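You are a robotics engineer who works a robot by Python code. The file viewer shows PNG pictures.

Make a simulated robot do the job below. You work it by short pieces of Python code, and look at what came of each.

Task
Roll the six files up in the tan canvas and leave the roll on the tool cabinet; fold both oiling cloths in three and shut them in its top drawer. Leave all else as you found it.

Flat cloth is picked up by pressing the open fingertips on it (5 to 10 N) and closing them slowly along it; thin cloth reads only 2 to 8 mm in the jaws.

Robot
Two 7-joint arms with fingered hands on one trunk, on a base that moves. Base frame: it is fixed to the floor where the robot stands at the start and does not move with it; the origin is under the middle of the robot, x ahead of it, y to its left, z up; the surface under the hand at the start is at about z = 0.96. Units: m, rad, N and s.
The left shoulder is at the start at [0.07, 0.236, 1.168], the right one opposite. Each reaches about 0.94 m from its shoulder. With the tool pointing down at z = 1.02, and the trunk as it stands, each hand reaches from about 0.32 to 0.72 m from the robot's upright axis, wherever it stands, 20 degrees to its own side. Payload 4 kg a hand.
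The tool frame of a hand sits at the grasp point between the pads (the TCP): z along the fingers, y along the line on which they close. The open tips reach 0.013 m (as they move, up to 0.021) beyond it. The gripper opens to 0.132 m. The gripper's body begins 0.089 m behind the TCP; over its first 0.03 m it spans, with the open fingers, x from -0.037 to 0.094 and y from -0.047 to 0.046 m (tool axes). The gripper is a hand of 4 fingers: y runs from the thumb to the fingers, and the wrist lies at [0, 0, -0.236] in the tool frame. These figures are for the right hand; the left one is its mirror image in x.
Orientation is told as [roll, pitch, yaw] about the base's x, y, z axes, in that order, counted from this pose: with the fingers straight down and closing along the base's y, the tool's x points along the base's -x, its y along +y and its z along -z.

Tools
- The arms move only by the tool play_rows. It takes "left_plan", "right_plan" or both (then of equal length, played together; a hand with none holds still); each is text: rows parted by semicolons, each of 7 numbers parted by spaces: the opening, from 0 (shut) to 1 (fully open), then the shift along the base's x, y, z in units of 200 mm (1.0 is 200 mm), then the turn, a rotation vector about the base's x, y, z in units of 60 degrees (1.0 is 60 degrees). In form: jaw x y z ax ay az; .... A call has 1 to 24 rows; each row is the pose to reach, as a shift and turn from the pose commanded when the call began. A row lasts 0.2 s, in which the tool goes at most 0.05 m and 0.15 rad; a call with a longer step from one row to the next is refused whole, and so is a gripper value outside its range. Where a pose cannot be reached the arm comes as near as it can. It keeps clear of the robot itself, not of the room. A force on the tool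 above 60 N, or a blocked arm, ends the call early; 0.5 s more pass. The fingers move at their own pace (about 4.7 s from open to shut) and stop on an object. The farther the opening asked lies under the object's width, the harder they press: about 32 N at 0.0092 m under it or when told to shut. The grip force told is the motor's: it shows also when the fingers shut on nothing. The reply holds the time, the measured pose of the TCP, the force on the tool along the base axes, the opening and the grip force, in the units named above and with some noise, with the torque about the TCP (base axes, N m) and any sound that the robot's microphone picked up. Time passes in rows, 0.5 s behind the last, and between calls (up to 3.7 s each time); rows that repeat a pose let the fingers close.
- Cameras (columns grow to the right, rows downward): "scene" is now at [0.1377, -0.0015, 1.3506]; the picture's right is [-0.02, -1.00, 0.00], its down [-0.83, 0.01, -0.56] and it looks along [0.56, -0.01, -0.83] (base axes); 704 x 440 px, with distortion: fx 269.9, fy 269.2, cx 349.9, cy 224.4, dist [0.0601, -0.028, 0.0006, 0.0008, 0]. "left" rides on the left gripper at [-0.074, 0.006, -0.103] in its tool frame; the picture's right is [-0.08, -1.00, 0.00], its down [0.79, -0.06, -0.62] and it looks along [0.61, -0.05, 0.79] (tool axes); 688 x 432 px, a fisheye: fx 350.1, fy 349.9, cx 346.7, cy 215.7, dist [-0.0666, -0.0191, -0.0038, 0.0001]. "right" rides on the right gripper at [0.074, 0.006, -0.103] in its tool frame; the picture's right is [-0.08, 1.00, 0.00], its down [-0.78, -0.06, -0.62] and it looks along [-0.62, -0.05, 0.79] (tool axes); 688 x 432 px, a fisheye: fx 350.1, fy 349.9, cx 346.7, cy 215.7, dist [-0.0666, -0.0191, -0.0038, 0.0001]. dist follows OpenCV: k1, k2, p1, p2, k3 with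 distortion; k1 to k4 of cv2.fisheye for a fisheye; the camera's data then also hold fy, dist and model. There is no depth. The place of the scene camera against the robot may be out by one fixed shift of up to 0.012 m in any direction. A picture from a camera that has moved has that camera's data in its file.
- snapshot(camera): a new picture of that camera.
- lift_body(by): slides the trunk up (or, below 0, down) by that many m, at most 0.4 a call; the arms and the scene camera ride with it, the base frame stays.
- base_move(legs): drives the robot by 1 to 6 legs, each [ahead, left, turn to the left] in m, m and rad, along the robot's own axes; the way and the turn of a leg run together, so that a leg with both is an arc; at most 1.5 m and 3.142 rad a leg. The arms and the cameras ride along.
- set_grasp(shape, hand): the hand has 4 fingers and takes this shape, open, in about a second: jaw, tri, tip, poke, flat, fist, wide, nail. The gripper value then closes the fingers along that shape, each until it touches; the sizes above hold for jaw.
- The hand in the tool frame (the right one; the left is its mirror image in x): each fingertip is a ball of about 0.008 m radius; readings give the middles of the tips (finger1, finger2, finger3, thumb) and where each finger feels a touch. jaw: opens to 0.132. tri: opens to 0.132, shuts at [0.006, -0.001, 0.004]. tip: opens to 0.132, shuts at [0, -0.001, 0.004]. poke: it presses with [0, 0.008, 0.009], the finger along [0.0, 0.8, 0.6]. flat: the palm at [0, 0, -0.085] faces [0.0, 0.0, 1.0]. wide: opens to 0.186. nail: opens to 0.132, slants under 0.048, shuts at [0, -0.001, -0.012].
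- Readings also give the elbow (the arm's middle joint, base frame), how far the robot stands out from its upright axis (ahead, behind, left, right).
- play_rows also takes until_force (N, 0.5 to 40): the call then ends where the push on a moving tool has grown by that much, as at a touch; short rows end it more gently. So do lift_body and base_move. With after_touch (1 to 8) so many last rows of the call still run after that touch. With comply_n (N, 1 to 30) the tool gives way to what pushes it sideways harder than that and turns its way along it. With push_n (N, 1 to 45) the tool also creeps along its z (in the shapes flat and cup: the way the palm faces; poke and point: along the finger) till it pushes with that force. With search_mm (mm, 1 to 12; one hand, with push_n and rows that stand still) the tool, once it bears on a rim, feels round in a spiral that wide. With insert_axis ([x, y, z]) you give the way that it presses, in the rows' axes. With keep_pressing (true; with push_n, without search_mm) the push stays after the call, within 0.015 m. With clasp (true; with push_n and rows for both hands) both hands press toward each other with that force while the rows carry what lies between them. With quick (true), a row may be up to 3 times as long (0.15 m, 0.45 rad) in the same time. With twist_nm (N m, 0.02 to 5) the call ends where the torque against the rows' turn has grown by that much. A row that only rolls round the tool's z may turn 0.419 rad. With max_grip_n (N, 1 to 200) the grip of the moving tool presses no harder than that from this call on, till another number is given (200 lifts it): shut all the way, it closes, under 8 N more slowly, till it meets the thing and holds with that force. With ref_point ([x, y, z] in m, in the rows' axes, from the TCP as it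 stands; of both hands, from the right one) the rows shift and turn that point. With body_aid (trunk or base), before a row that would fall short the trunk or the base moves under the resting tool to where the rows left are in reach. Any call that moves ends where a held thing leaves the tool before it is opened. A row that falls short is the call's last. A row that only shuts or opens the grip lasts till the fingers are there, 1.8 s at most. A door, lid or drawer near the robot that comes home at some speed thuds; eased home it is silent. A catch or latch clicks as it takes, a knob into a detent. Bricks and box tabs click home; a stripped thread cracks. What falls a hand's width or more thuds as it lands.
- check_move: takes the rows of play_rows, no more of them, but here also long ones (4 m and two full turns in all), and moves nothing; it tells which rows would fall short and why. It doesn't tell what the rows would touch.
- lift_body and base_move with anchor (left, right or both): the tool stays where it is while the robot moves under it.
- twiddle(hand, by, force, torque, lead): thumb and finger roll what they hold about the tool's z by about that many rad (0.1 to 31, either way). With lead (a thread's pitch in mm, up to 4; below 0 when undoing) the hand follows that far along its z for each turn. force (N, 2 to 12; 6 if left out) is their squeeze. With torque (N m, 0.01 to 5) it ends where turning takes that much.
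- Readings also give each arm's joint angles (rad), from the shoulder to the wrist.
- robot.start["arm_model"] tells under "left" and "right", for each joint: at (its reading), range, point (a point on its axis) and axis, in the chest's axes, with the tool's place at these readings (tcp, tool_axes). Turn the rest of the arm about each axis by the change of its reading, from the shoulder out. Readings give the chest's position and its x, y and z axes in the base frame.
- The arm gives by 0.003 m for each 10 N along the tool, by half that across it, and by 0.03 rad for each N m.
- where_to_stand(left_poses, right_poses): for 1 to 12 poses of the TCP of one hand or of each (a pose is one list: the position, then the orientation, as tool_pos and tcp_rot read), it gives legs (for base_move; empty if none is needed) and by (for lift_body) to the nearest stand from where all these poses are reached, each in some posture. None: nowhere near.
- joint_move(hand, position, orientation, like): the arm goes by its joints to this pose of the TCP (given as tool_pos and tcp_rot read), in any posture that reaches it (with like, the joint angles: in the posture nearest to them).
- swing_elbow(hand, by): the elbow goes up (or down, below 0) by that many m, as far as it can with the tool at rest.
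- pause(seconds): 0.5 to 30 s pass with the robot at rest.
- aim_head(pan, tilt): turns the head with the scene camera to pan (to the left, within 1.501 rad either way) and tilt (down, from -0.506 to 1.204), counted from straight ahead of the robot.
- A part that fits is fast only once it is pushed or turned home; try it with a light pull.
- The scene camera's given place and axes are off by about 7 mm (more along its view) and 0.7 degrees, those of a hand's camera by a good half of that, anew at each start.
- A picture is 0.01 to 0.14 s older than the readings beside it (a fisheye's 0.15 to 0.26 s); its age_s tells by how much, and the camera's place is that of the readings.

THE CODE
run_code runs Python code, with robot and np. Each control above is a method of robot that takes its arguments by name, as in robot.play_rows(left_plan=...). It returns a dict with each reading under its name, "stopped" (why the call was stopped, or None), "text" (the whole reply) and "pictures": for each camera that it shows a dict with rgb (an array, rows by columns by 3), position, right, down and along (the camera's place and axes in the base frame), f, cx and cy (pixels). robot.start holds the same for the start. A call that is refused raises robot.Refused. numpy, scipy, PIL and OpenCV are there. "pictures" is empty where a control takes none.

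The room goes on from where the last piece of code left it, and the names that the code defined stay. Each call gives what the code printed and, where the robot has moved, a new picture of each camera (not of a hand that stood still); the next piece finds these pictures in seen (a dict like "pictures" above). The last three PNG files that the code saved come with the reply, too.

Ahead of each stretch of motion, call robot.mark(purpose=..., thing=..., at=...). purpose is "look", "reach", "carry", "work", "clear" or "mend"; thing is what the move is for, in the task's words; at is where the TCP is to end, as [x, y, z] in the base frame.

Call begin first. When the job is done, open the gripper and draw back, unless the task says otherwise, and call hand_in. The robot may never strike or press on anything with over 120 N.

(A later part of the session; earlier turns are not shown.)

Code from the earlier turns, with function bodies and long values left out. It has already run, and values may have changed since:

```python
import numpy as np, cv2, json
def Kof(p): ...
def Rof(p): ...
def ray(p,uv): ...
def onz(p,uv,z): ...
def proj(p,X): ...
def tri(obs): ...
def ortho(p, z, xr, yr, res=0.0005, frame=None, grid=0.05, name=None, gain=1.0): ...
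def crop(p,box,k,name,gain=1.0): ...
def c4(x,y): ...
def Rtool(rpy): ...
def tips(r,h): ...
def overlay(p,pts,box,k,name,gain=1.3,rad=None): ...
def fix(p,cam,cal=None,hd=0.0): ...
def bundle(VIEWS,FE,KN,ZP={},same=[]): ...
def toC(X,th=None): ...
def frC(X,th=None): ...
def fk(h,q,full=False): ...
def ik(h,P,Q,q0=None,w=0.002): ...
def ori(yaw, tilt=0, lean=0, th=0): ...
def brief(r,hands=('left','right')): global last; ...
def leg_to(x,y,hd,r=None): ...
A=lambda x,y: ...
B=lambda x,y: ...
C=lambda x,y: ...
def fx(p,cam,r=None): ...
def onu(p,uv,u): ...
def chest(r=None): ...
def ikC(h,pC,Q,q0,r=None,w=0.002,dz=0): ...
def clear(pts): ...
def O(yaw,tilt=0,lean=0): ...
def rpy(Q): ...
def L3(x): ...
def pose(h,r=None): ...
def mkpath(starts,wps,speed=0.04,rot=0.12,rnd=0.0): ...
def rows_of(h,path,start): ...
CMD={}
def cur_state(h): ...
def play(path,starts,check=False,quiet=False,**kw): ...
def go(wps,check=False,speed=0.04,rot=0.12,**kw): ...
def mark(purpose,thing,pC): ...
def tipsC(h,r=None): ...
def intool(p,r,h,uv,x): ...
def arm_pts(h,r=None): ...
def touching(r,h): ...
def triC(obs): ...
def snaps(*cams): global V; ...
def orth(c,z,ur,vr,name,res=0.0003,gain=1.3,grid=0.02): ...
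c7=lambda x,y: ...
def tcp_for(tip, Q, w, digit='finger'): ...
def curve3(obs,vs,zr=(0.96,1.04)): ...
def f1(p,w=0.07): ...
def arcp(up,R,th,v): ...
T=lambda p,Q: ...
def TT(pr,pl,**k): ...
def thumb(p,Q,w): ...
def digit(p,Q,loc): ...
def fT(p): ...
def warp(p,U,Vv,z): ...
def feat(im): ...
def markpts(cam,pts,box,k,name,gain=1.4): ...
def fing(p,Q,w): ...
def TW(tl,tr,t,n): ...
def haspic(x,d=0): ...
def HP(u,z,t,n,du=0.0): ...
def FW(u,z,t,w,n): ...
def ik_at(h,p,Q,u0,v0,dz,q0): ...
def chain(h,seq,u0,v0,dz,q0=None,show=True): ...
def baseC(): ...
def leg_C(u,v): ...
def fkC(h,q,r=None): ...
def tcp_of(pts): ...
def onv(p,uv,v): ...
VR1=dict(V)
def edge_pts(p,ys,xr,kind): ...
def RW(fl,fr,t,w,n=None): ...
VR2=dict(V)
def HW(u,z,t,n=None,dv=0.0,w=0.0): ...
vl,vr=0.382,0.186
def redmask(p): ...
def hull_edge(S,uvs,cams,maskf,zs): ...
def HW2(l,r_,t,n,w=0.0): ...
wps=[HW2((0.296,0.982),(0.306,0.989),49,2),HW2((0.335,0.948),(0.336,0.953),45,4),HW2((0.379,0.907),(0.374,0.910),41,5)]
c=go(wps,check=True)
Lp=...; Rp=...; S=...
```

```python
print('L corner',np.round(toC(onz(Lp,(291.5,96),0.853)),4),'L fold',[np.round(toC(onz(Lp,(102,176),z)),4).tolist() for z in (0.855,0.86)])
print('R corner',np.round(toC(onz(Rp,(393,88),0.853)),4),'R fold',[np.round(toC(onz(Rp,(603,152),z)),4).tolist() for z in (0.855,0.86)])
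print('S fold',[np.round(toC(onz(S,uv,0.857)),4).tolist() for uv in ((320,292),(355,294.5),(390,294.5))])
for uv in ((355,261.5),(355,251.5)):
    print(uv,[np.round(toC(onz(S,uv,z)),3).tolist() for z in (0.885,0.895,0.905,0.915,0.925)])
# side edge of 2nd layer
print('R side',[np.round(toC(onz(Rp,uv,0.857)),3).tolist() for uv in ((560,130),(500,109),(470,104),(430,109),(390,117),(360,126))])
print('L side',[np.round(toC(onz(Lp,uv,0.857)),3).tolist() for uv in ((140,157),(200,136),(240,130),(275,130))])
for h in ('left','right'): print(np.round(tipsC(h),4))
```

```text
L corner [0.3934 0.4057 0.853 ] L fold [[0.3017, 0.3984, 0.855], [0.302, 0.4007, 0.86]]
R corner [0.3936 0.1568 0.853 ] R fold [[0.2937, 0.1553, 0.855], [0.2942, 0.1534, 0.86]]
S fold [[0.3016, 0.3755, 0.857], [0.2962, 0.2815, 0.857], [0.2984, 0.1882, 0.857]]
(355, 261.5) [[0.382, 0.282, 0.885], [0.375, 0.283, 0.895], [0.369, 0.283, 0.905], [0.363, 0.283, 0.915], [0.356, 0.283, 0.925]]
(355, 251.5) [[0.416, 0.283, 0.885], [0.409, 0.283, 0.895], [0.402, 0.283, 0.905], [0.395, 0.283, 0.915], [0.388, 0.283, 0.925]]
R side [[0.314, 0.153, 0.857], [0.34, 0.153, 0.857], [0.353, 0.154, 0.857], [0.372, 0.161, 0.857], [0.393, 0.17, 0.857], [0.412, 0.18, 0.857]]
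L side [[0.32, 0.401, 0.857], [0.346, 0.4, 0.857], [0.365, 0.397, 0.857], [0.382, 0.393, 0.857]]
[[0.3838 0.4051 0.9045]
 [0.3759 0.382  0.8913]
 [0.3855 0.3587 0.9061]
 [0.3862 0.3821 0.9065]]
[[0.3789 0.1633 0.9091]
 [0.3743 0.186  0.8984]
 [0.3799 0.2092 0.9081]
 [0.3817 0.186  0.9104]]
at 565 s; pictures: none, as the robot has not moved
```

```python
def tangents(p,uvs):
    out=[]
    for uv in uvs:
        o=toC(np.array(p['position'])); q=onu(p,uv,0.79)
        d=np.array([q[0]-o[0],q[2]-o[2]]); d/=np.linalg.norm(d)
        out.append((np.array([o[0],o[2]]),d))
    return out
obs=[(VR2['right'],((198,45),(232.5,45))),(VR1['right'],((226,20),(255.5,20))),(VR1['scene'],((432,4.6),(432,18.3))),(VR2['left'],((488,90),(453,90))),(VR1['left'],((463.5,72),(435,72)))]
rows=[]
for p,uvs in obs:
    (o,d1),(_,d2)=tangents(p,uvs)
    for d,sg in ((d1,1),(d2,-1)):
        n=np.array([-d[1],d[0]]); rows.append((n,n@o,sg))
A_=np.array([[n[0],n[1],sg] for n,b,sg in rows]); b_=np.array([b for n,b,sg in rows])
x,res,_,_=np.linalg.lstsq(A_,b_,rcond=None); print('rod u,z,r',x,np.round(A_@x-b_,4))
print('L approx',2*(x[1]-1.2605)+np.pi*(abs(x[2])+0.001))
```

```text
rod u,z,r [0.7935 1.3814 0.0107] [ 0.0033  0.0025  0.0006  0.0009  0.0002  0.0002 -0.0016 -0.0012 -0.0024 -0.0023]
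L approx 0.2786409727526304
at 565 s; pictures: none, as the robot has not moved
```

```python
wps=[HW2((0.372,0.897),(0.368,0.898),39,2),HW2((0.352,0.890),(0.347,0.889),36,2),HW2((0.332,0.888),(0.326,0.886),33,3)]
c=go(wps,check=True)
if 'every row is in reach' in c['text']:
    mark('work','red oiling cloth',wps[-1]['right'][0])
    r=go(wps)
    snaps('scene','left','right'); VC3=dict(V)
    S,Lp,Rp=V['scene'],V['left'],V['right']
    crop(S,(275,215,425,345),8,'/tmp/s.png',1.5)
    crop(Lp,(120,0,520,432),3,'/tmp/l.png',1.8)
    crop(Rp,(180,0,580,432),3,'/tmp/r.png',2.2)
```

```text
7 rows; every row is in reach
left fingertips at the last pose, as now bent (base frame): [[0.426, 0.309, 0.886], [0.412, 0.289, 0.874], [0.417, 0.264, 0.887], [0.424, 0.286, 0.886]]
right fingertips at the last pose, as now bent (base frame): [[0.36, 0.077, 0.884], [0.361, 0.1, 0.874], [0.373, 0.121, 0.884], [0.371, 0.098, 0.886]]
t 566.8 stopped: None base [-0.1008, 0.3179, -0.249] chest z 1.3503
  left C [0.3327 0.3821 0.8867] rot [-0.581, -0.002, 1.319] F [ 0.2 -0.8  1.1] w 0.0 gf 8.7 q [0.206, 0.473, -0.745, 2.012, -0.394, -1.407, -1.901]
  right C [0.3263 0.1861 0.8854] rot [-0.58, 0.002, 1.321] F [-0.   1.3  0.2] w 0.0 gf 9.0 q [0.199, 0.489, -0.784, 2.028, -0.29, -1.417, -1.962]
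   > left joints allow a turn about the tool's z of: [3.142, -4.363]
   > right joints allow a turn about the tool's z of: [4.189, -3.142]
   > stops so far: 1, the hardest at 90 N
at 567 s; pictures: scene, right, left, s.png, l.png, r.png
```

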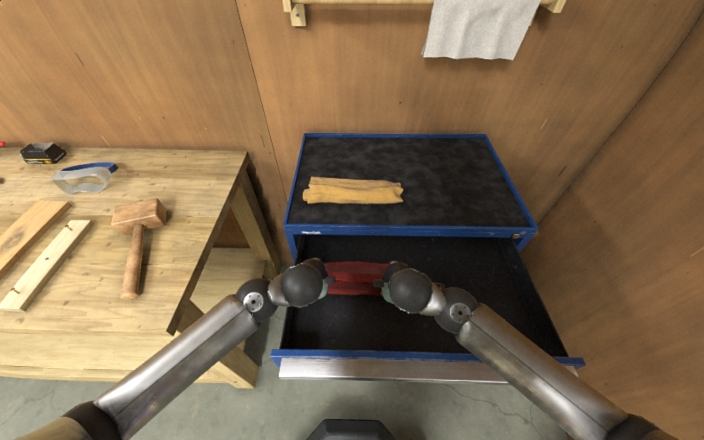

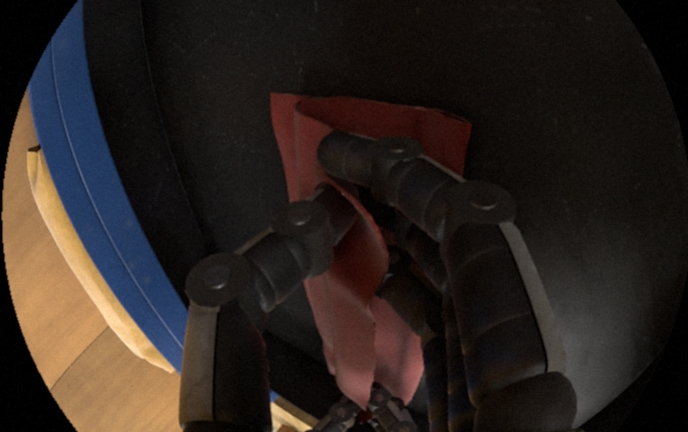

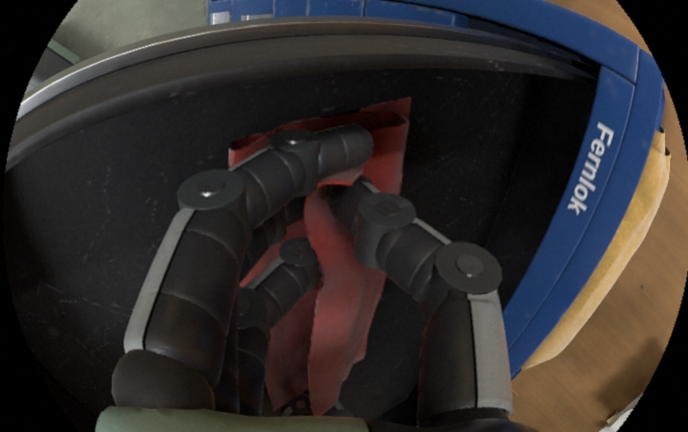

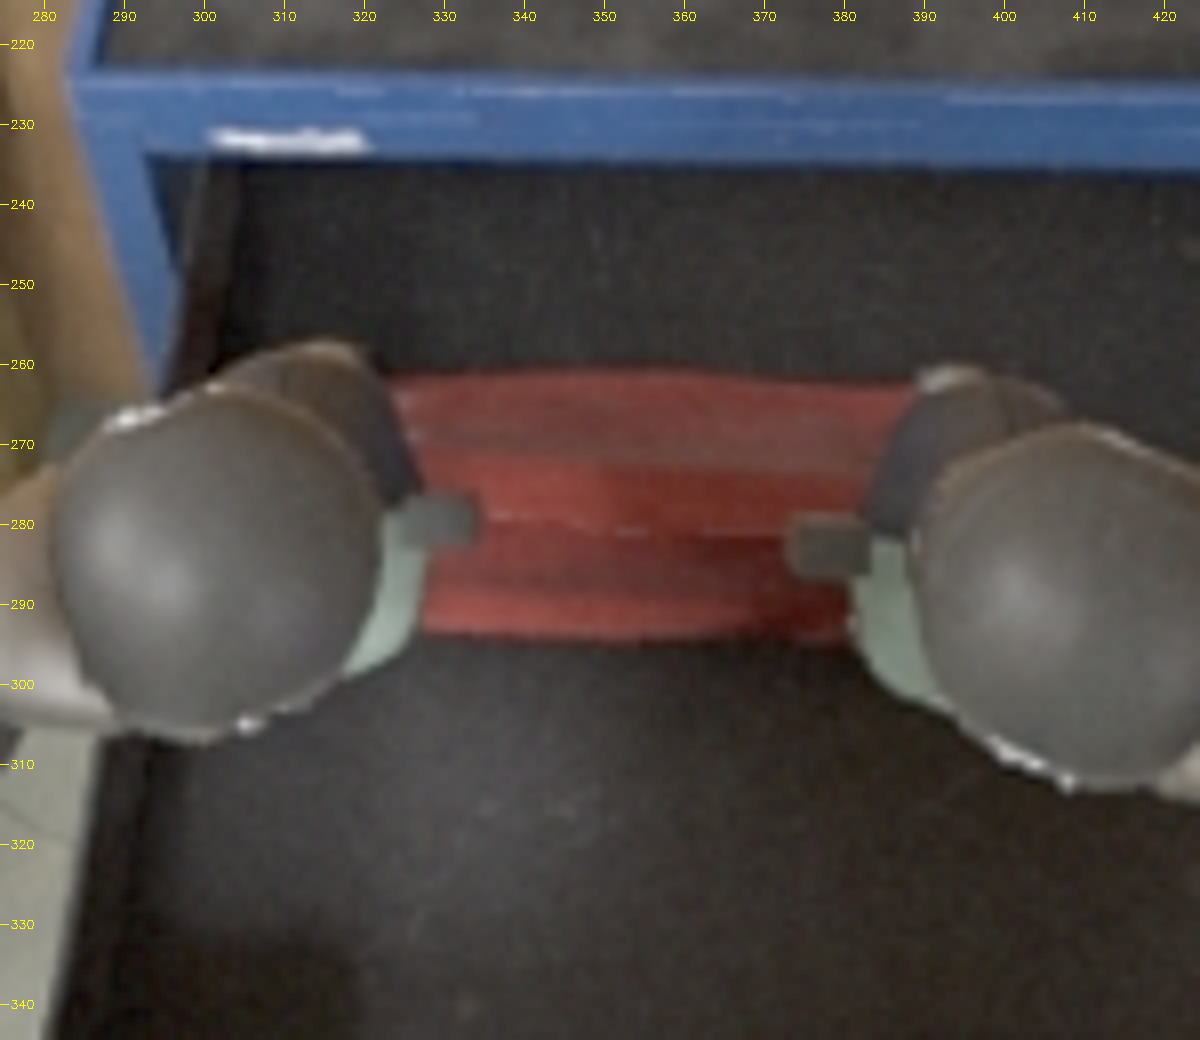

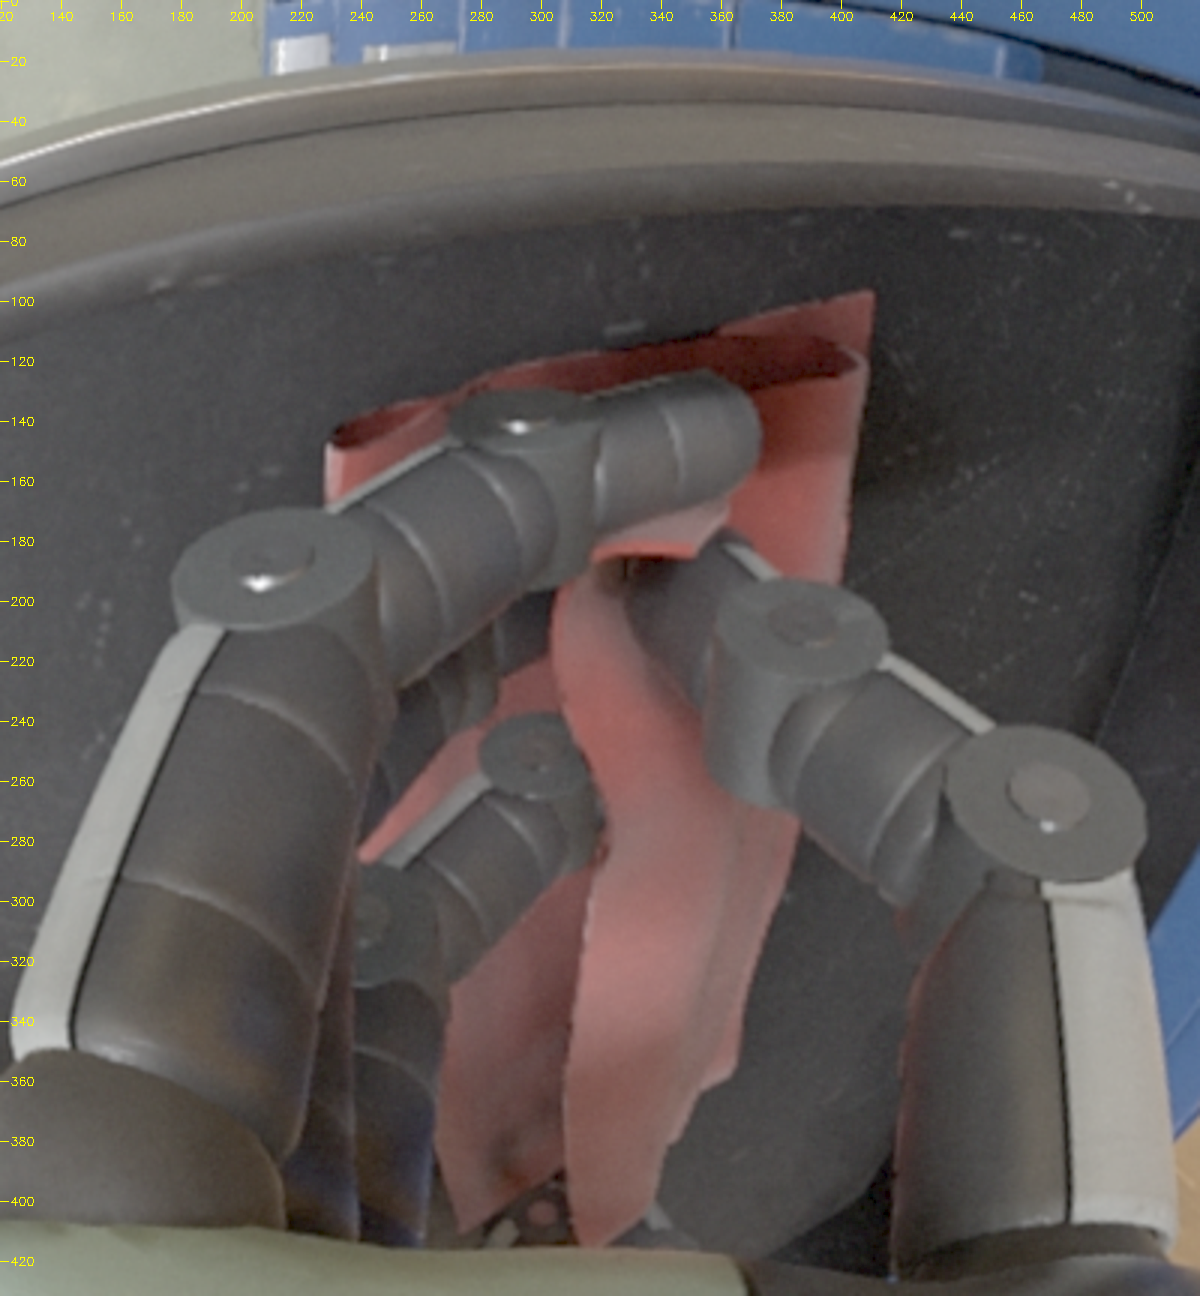

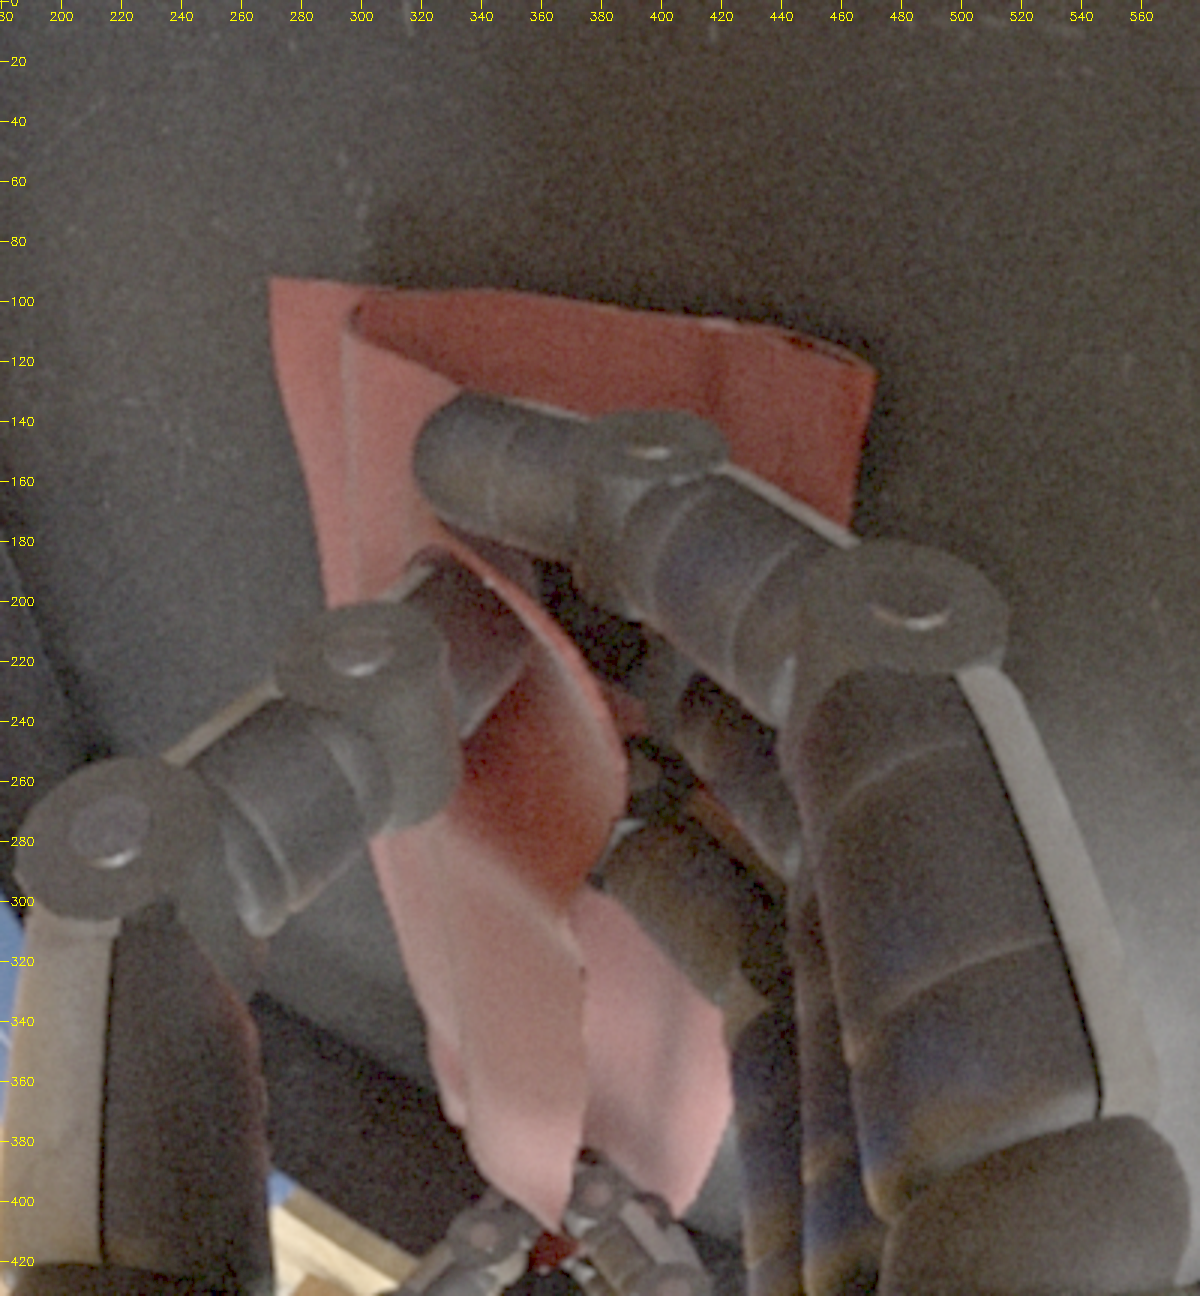

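```python
def FW2(l,r_,t,w,n):
    Q=O(90,t)
    return dict(left=(tcp_for(np.array([l[0],vl,l[1]]),Q,w,'finger'),Q,w),right=(tcp_for(np.array([r_[0],vr,r_[1]]),Q,w,'finger'),Q,w),n=n)
print(np.round(tipsC('left'),4),np.round(tipsC('right'),4))
wps=[FW2((0.327,0.878),(0.321,0.877),33,0.006,2),FW2((0.325,0.877),(0.319,0.877),33,0.022,4),FW2((0.322,0.877),(0.316,0.877),33,0.03,2),
     FW2((0.290,0.880),(0.284,0.880),34,0.035,4),FW2((0.270,0.905),(0.266,0.905),38,0.035,2),FW2((0.28,0.99),(0.28,0.99),50,0.035,3)]
c=go(wps,check=True)
if 'every row is in reach' in c['text']:
    mark('clear','red oiling cloth',wps[-1]['right'][0])
    r=go(wps)
    snaps('scene','left','right'); VC4=dict(V)
    S,Lp,Rp=V['scene'],V['left'],V['right']
    crop(S,(275,215,425,345),8,'/tmp/s.png',1.5)
    crop(Lp,(120,0,520,432),3,'/tmp/l.png',1.8)
    crop(Rp,(180,0,580,432),3,'/tmp/r.png',2.2)
```

```text
[[0.3358 0.4054 0.8853]
 [0.3262 0.3823 0.8732]
 [0.3378 0.359  0.8866]
 [0.3385 0.3824 0.8869]] [[0.3303 0.1632 0.8846]
 [0.3243 0.1859 0.8747]
 [0.3312 0.2091 0.8835]
 [0.3333 0.1859 0.8856]]
17 rows; every row is in reach
left fingertips at the last pose, as now bent (base frame): [[0.388, 0.319, 1.011], [0.378, 0.298, 0.997], [0.378, 0.274, 1.013], [0.385, 0.296, 1.013]]
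right fingertips at the last pose, as now bent (base frame): [[0.328, 0.085, 1.012], [0.331, 0.108, 1.001], [0.341, 0.129, 1.012], [0.338, 0.106, 1.015]]
t 571.5 stopped: None base [-0.1008, 0.3179, -0.249] chest z 1.3506
  left C [0.2935 0.3825 1.0121] rot [-0.869, 0.002, 1.321] F [-0.1  0.2  0.9] w 0.0347 gf 0.1 q [0.607, 0.742, -1.216, 2.393, -0.417, -1.616, -1.412]
  right C [0.2936 0.1857 1.0121] rot [-0.875, 0.002, 1.319] F [-0.   0.1  0.9] w 0.0335 gf 0.0 q [0.674, 0.752, -1.304, 2.391, -0.347, -1.625, -1.417]
   > left joints allow a turn about the tool's z of: [1.745, -4.712]
   > right joints allow a turn about the tool's z of: [4.712, -1.745]
   > stops so far: 1, the hardest at 90 N
at 572 s; pictures: scene, right, left, s.png, l.png, r.png
```

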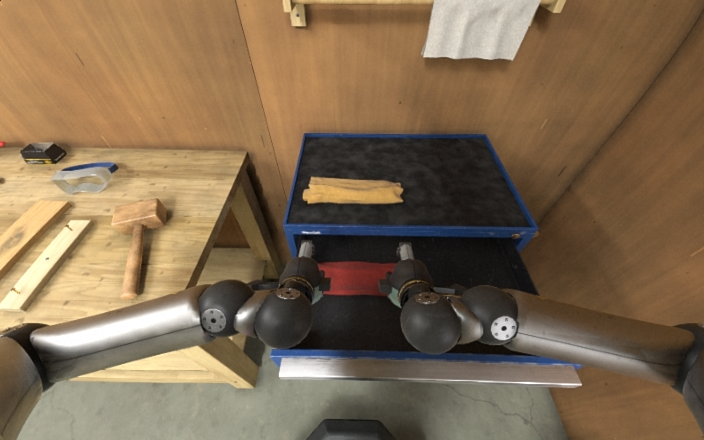

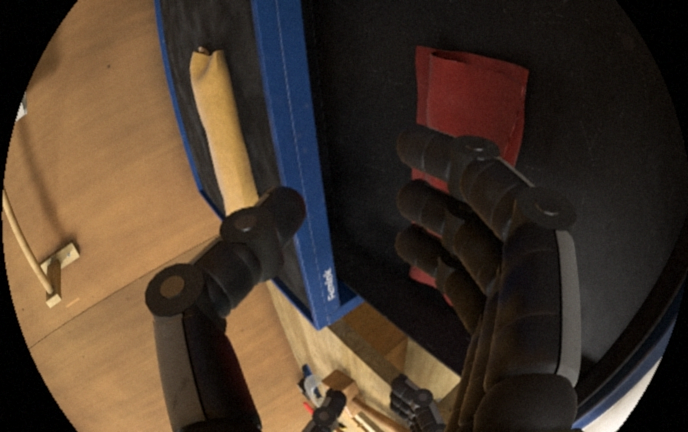

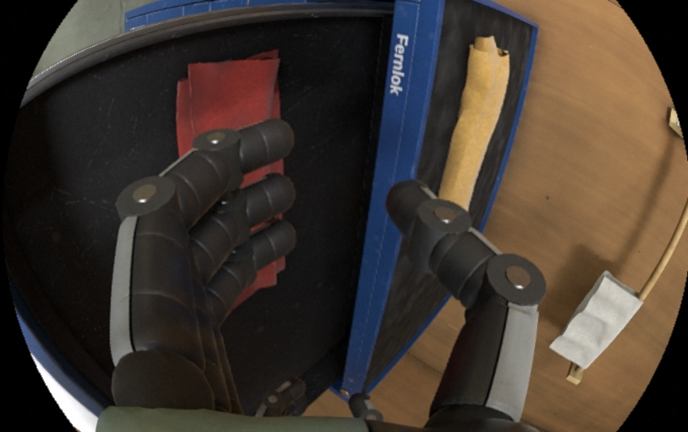

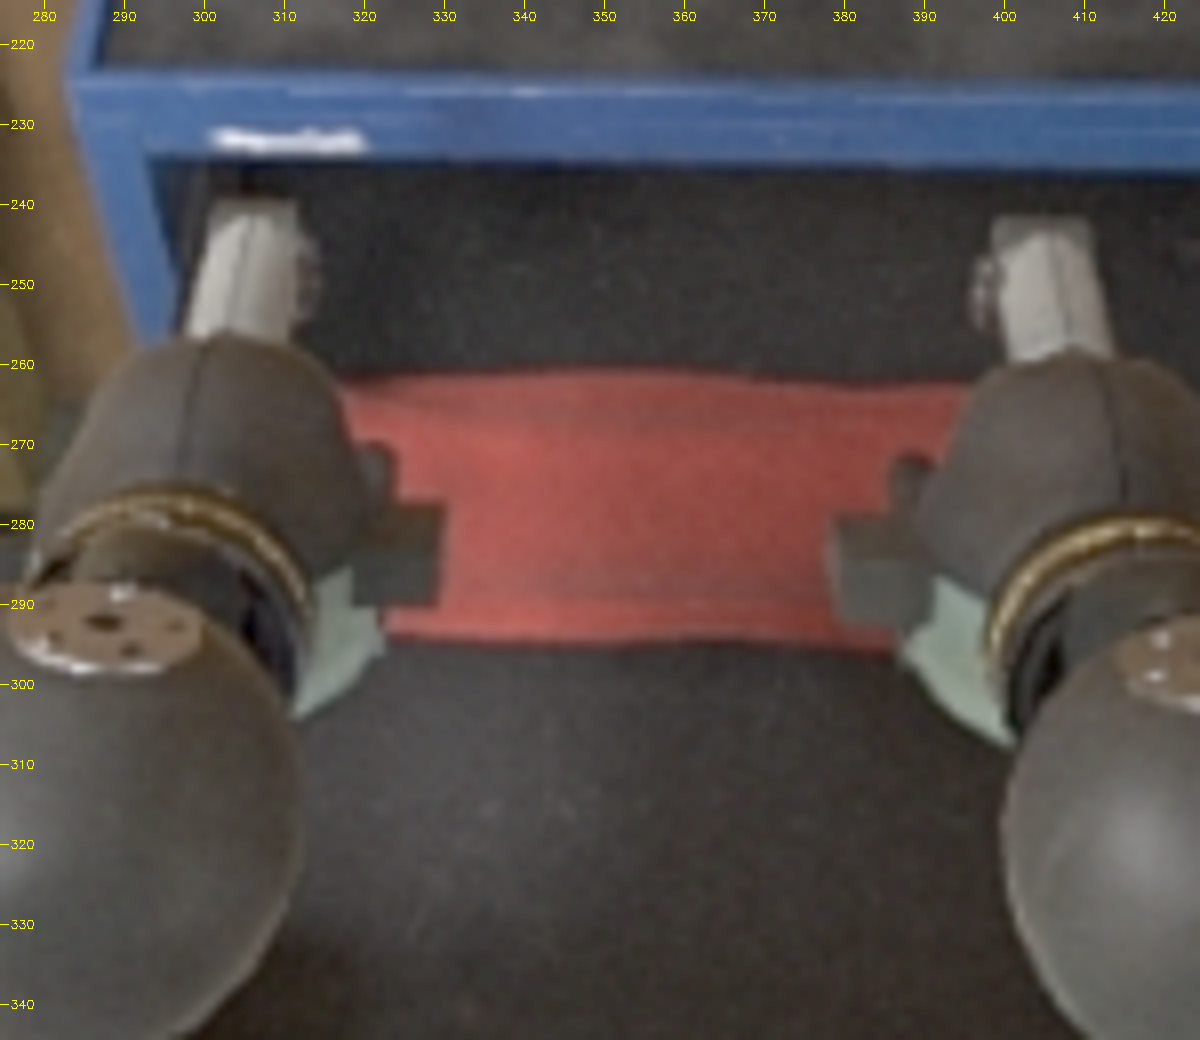

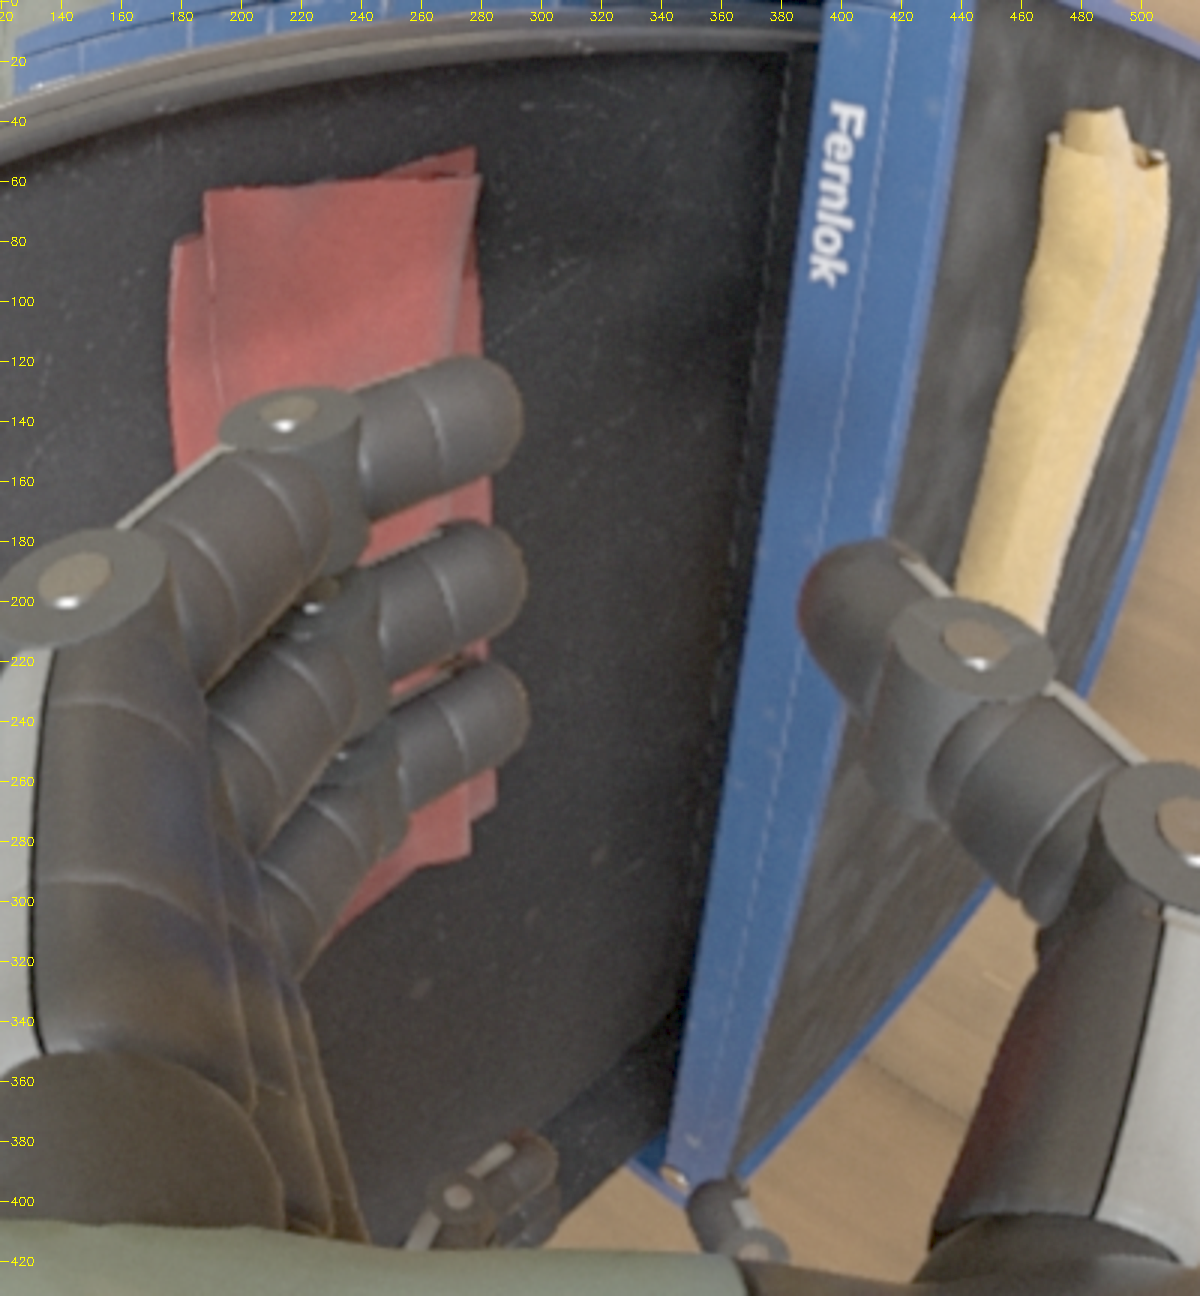

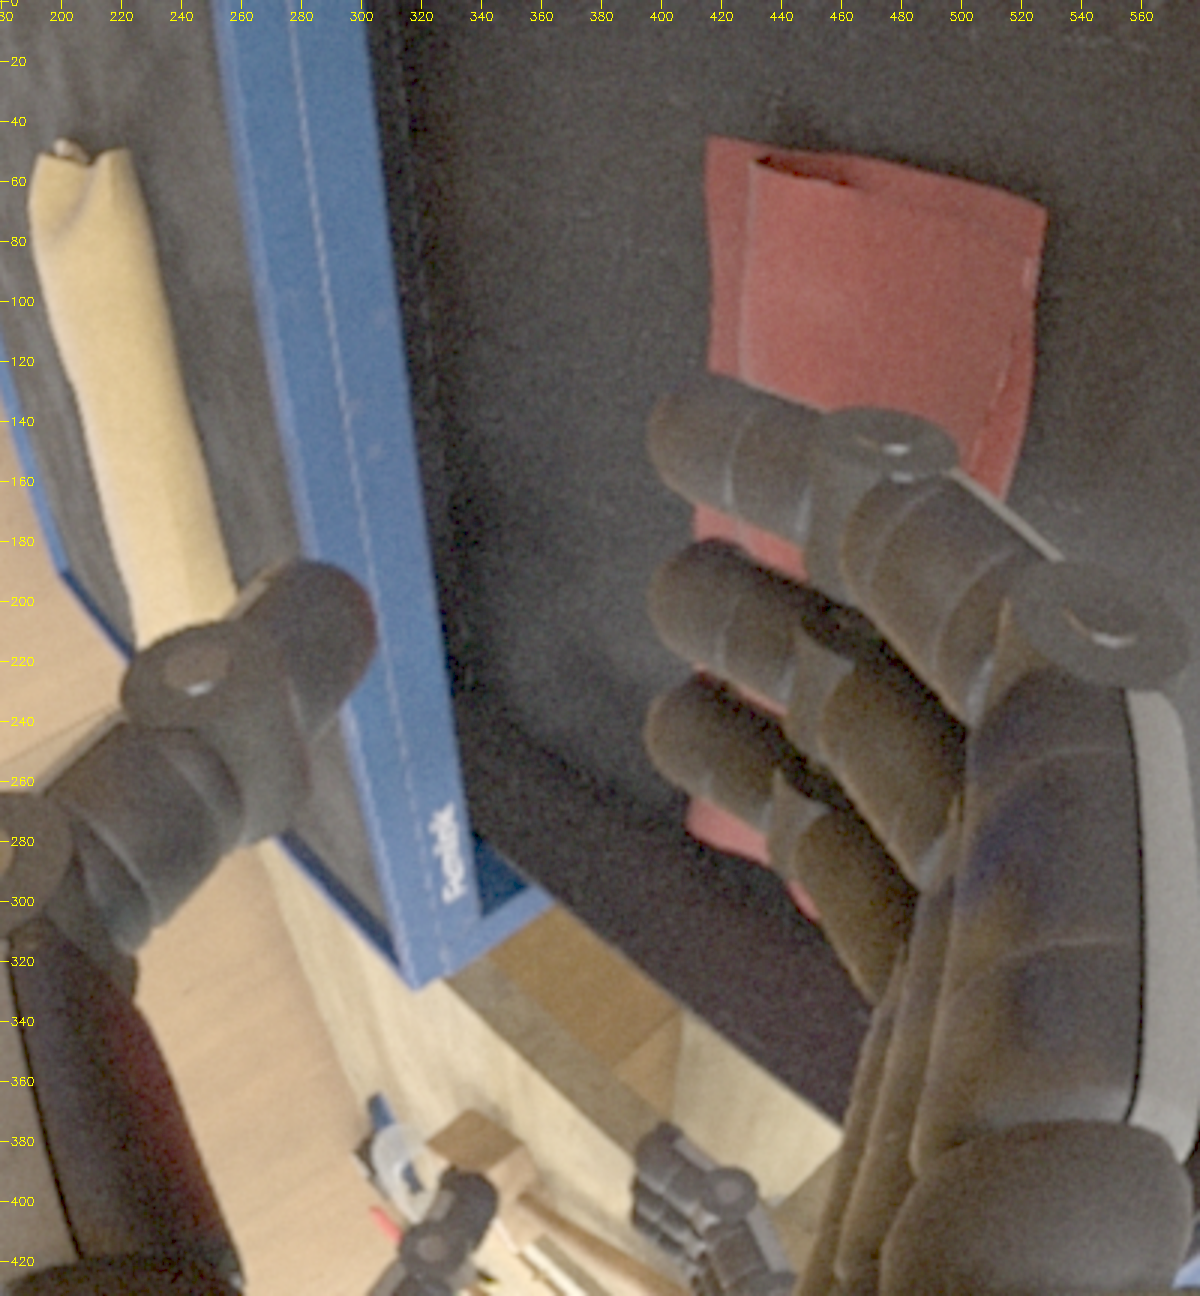

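```python
for nm,uv,z in (('edge1',(278,48),0.853),('near fold',(177,80),0.856),('far fold',(280,58),0.862),('edge3',(188,63),0.858)):
    print('L',nm,np.round(toC(onz(Lp,uv,z)),4))
for nm,uv,z in (('edge1',(415,45),0.853),('near fold',(528.5,70),0.856),('far fold',(429.5,53),0.862),('edge3',(524,80),0.858)):
    print('R',nm,np.round(toC(onz(Rp,uv,z)),4))
ims=[]
for i in range(5):
    snaps('left','right'); ims.append((V['left']['rgb'].astype(float),V['right']['rgb'].astype(float)))
PL=dict(V['left']);PR=dict(V['right']);PL['rgb']=np.mean([a for a,b in ims],0).astype(np.uint8);PR['rgb']=np.mean([b for a,b in ims],0).astype(np.uint8)
crop(PL,(455,25,525,85),14,'/tmp/l.png',1.0); crop(PR,(175,35,240,90),14,'/tmp/r.png',1.2)
```

```text
L edge1 [0.3948 0.4061 0.853 ]
L near fold [0.3013 0.4004 0.856 ]
L far fold [0.3898 0.3991 0.862 ]
L edge3 [0.3098 0.411  0.858 ]
R edge1 [0.395  0.1565 0.853 ]
R near fold [0.2932 0.1539 0.856 ]
R far fold [0.3733 0.159  0.862 ]
R edge3 [0.2952 0.1615 0.858 ]
at 572 s; pictures: l.png, r.png
```

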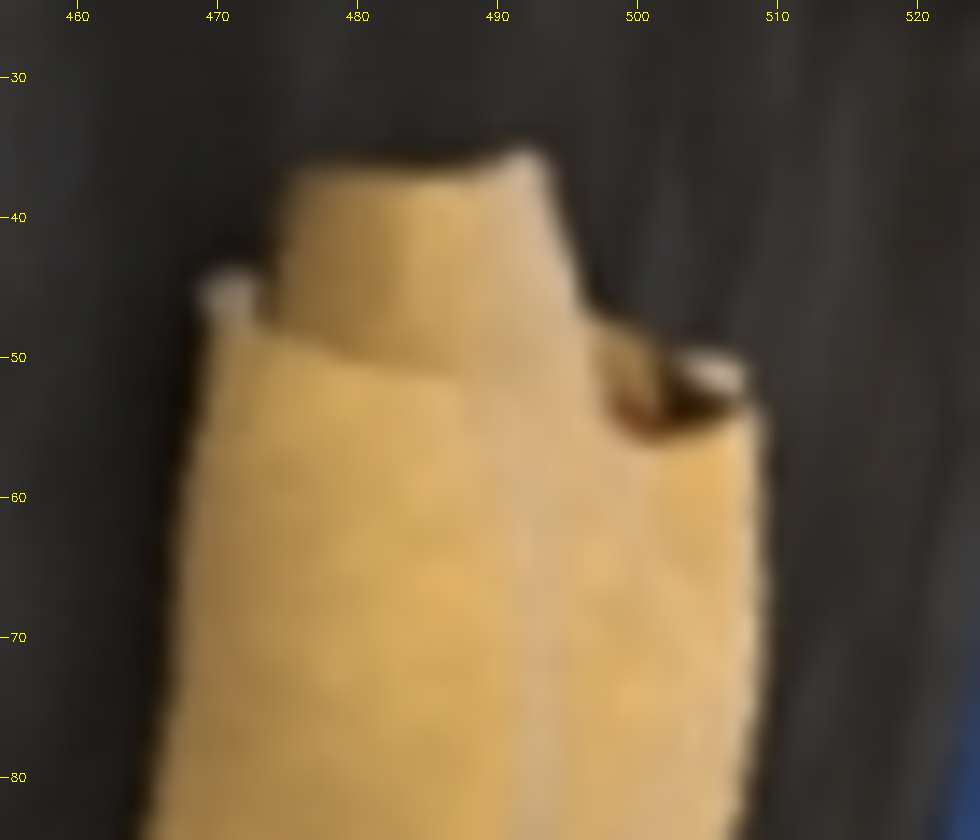

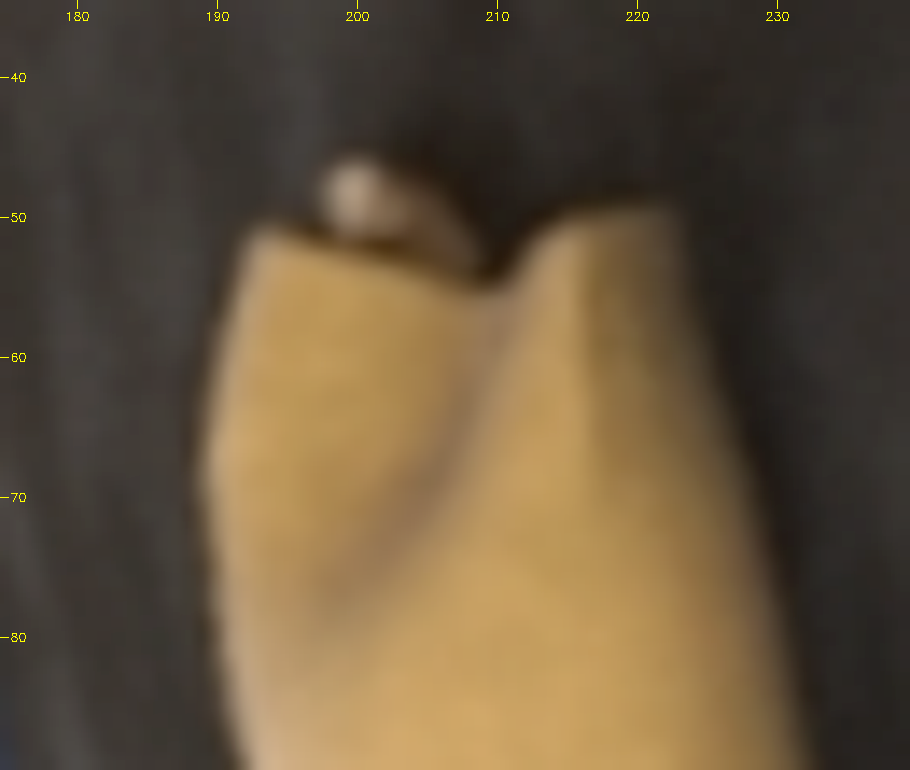

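```python
dv=0.283-0.08
wps=[dict(left=(np.array([0.36,0.385,1.09]),O(90,66),0.035),right=(np.array([0.36,0.15,1.09]),O(90,66),0.035)),
     dict(left=(np.array([0.49,0.36,1.17]),O(90,95),0.035),right=(np.array([0.49,0.11,1.17]),O(90,95),0.035)),
     dict(left=(np.array([0.585,0.095+dv,1.24]),O(90,125),0.035),right=(np.array([0.585,-0.10+dv,1.24]),O(90,125),0.035))]
c=go(wps,check=True,speed=0.045,rot=0.14)
if 'every row is in reach' in c['text']:
    mark('reach','pale oiling cloth',np.array([0.715,-0.10,1.24]))
    r=go(wps,speed=0.045,rot=0.14)
    print(np.round(arm_pts('left'),2)); print(np.round(arm_pts('right'),2))
    lo=min(arm_pts('left')[4][2],arm_pts('right')[4][2]); print(lo)
    if lo>1.045:
        r=robot.base_move(legs=[leg_C(-0.045,0.08)]); brief(r); CMD.clear()
        print(baseC())
        snaps('scene','left','right'); VP1=dict(V)
        crop(V['left'],(150,0,500,432),3,'/tmp/l.png',1.1)
        crop(V['right'],(190,0,540,432),3,'/tmp/r.png',1.2)
        crop(V['scene'],(240,0,620,140),4,'/tmp/s.png',1.0)
```

```text
11 rows; every row is in reach
left fingertips at the last pose, as now bent (base frame): [[0.666, 0.162, 1.221], [0.66, 0.139, 1.222], [0.654, 0.117, 1.222], [0.63, 0.147, 1.264]]
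right fingertips at the last pose, as now bent (base frame): [[0.606, -0.072, 1.223], [0.611, -0.049, 1.222], [0.618, -0.027, 1.223], [0.581, -0.042, 1.264]]
t 575.0 stopped: None base [-0.1008, 0.3179, -0.249] chest z 1.3505
  left C [0.5867 0.2983 1.2378] rot [-2.18, 0.0, 1.318] F [0.3 0.5 0.9] w 0.0347 gf 0.0 q [1.686, -0.161, -2.51, 1.21, -0.92, -1.791, 0.281]
  right C [0.5866 0.1034 1.2388] rot [-2.182, -0.002, 1.321] F [-0.5  0.8  0.9] w 0.0335 gf 0.1 q [1.698, 0.141, -2.538, 1.342, -1.278, -1.965, 0.754]
   > left joints allow a turn about the tool's z of: [1.222, -2.793]
   > right joints allow a turn about the tool's z of: [2.269, -3.84]
   > stops so far: 1, the hardest at 90 N
[[-0.1   0.44  1.35]
 [-0.1   0.52  1.35]
 [-0.    0.5   1.36]
 [ 0.24  0.44  1.36]
 [ 0.36  0.28  1.17]
 [ 0.39  0.3   1.1 ]
 [ 0.43  0.3   1.14]]
[[-0.1   0.12  1.35]
 [-0.1   0.05  1.35]
 [-0.    0.03  1.36]
 [ 0.24  0.02  1.37]
 [ 0.38  0.15  1.17]
 [ 0.39  0.1   1.11]
 [ 0.43  0.1   1.14]]
1.165869217875454
t 577.4 stopped: None base [-0.0266, 0.0869, -0.258] chest z 1.3506
  left C [0.7189 0.0851 1.2376] rot [-2.18, 0.0, 1.309] F [-0.1  0.7  1.3] w 0.0347 gf 0.1 q [1.686, -0.162, -2.51, 1.208, -0.92, -1.787, 0.281]
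  right C [ 0.7165 -0.1095  1.2385] rot [-2.182, -0.002, 1.313] F [0.2 0.9 0.6] w 0.0335 gf 0.0 q [1.698, 0.141, -2.536, 1.342, -1.278, -1.965, 0.752]
   > stops so far: 1, the hardest at 90 N
(np.float64(-0.047277117845004296), np.float64(0.07761471592597359), np.float64(-0.007940175215125689))
at 577 s; pictures: scene, right, left, l.png, r.png, s.png
```

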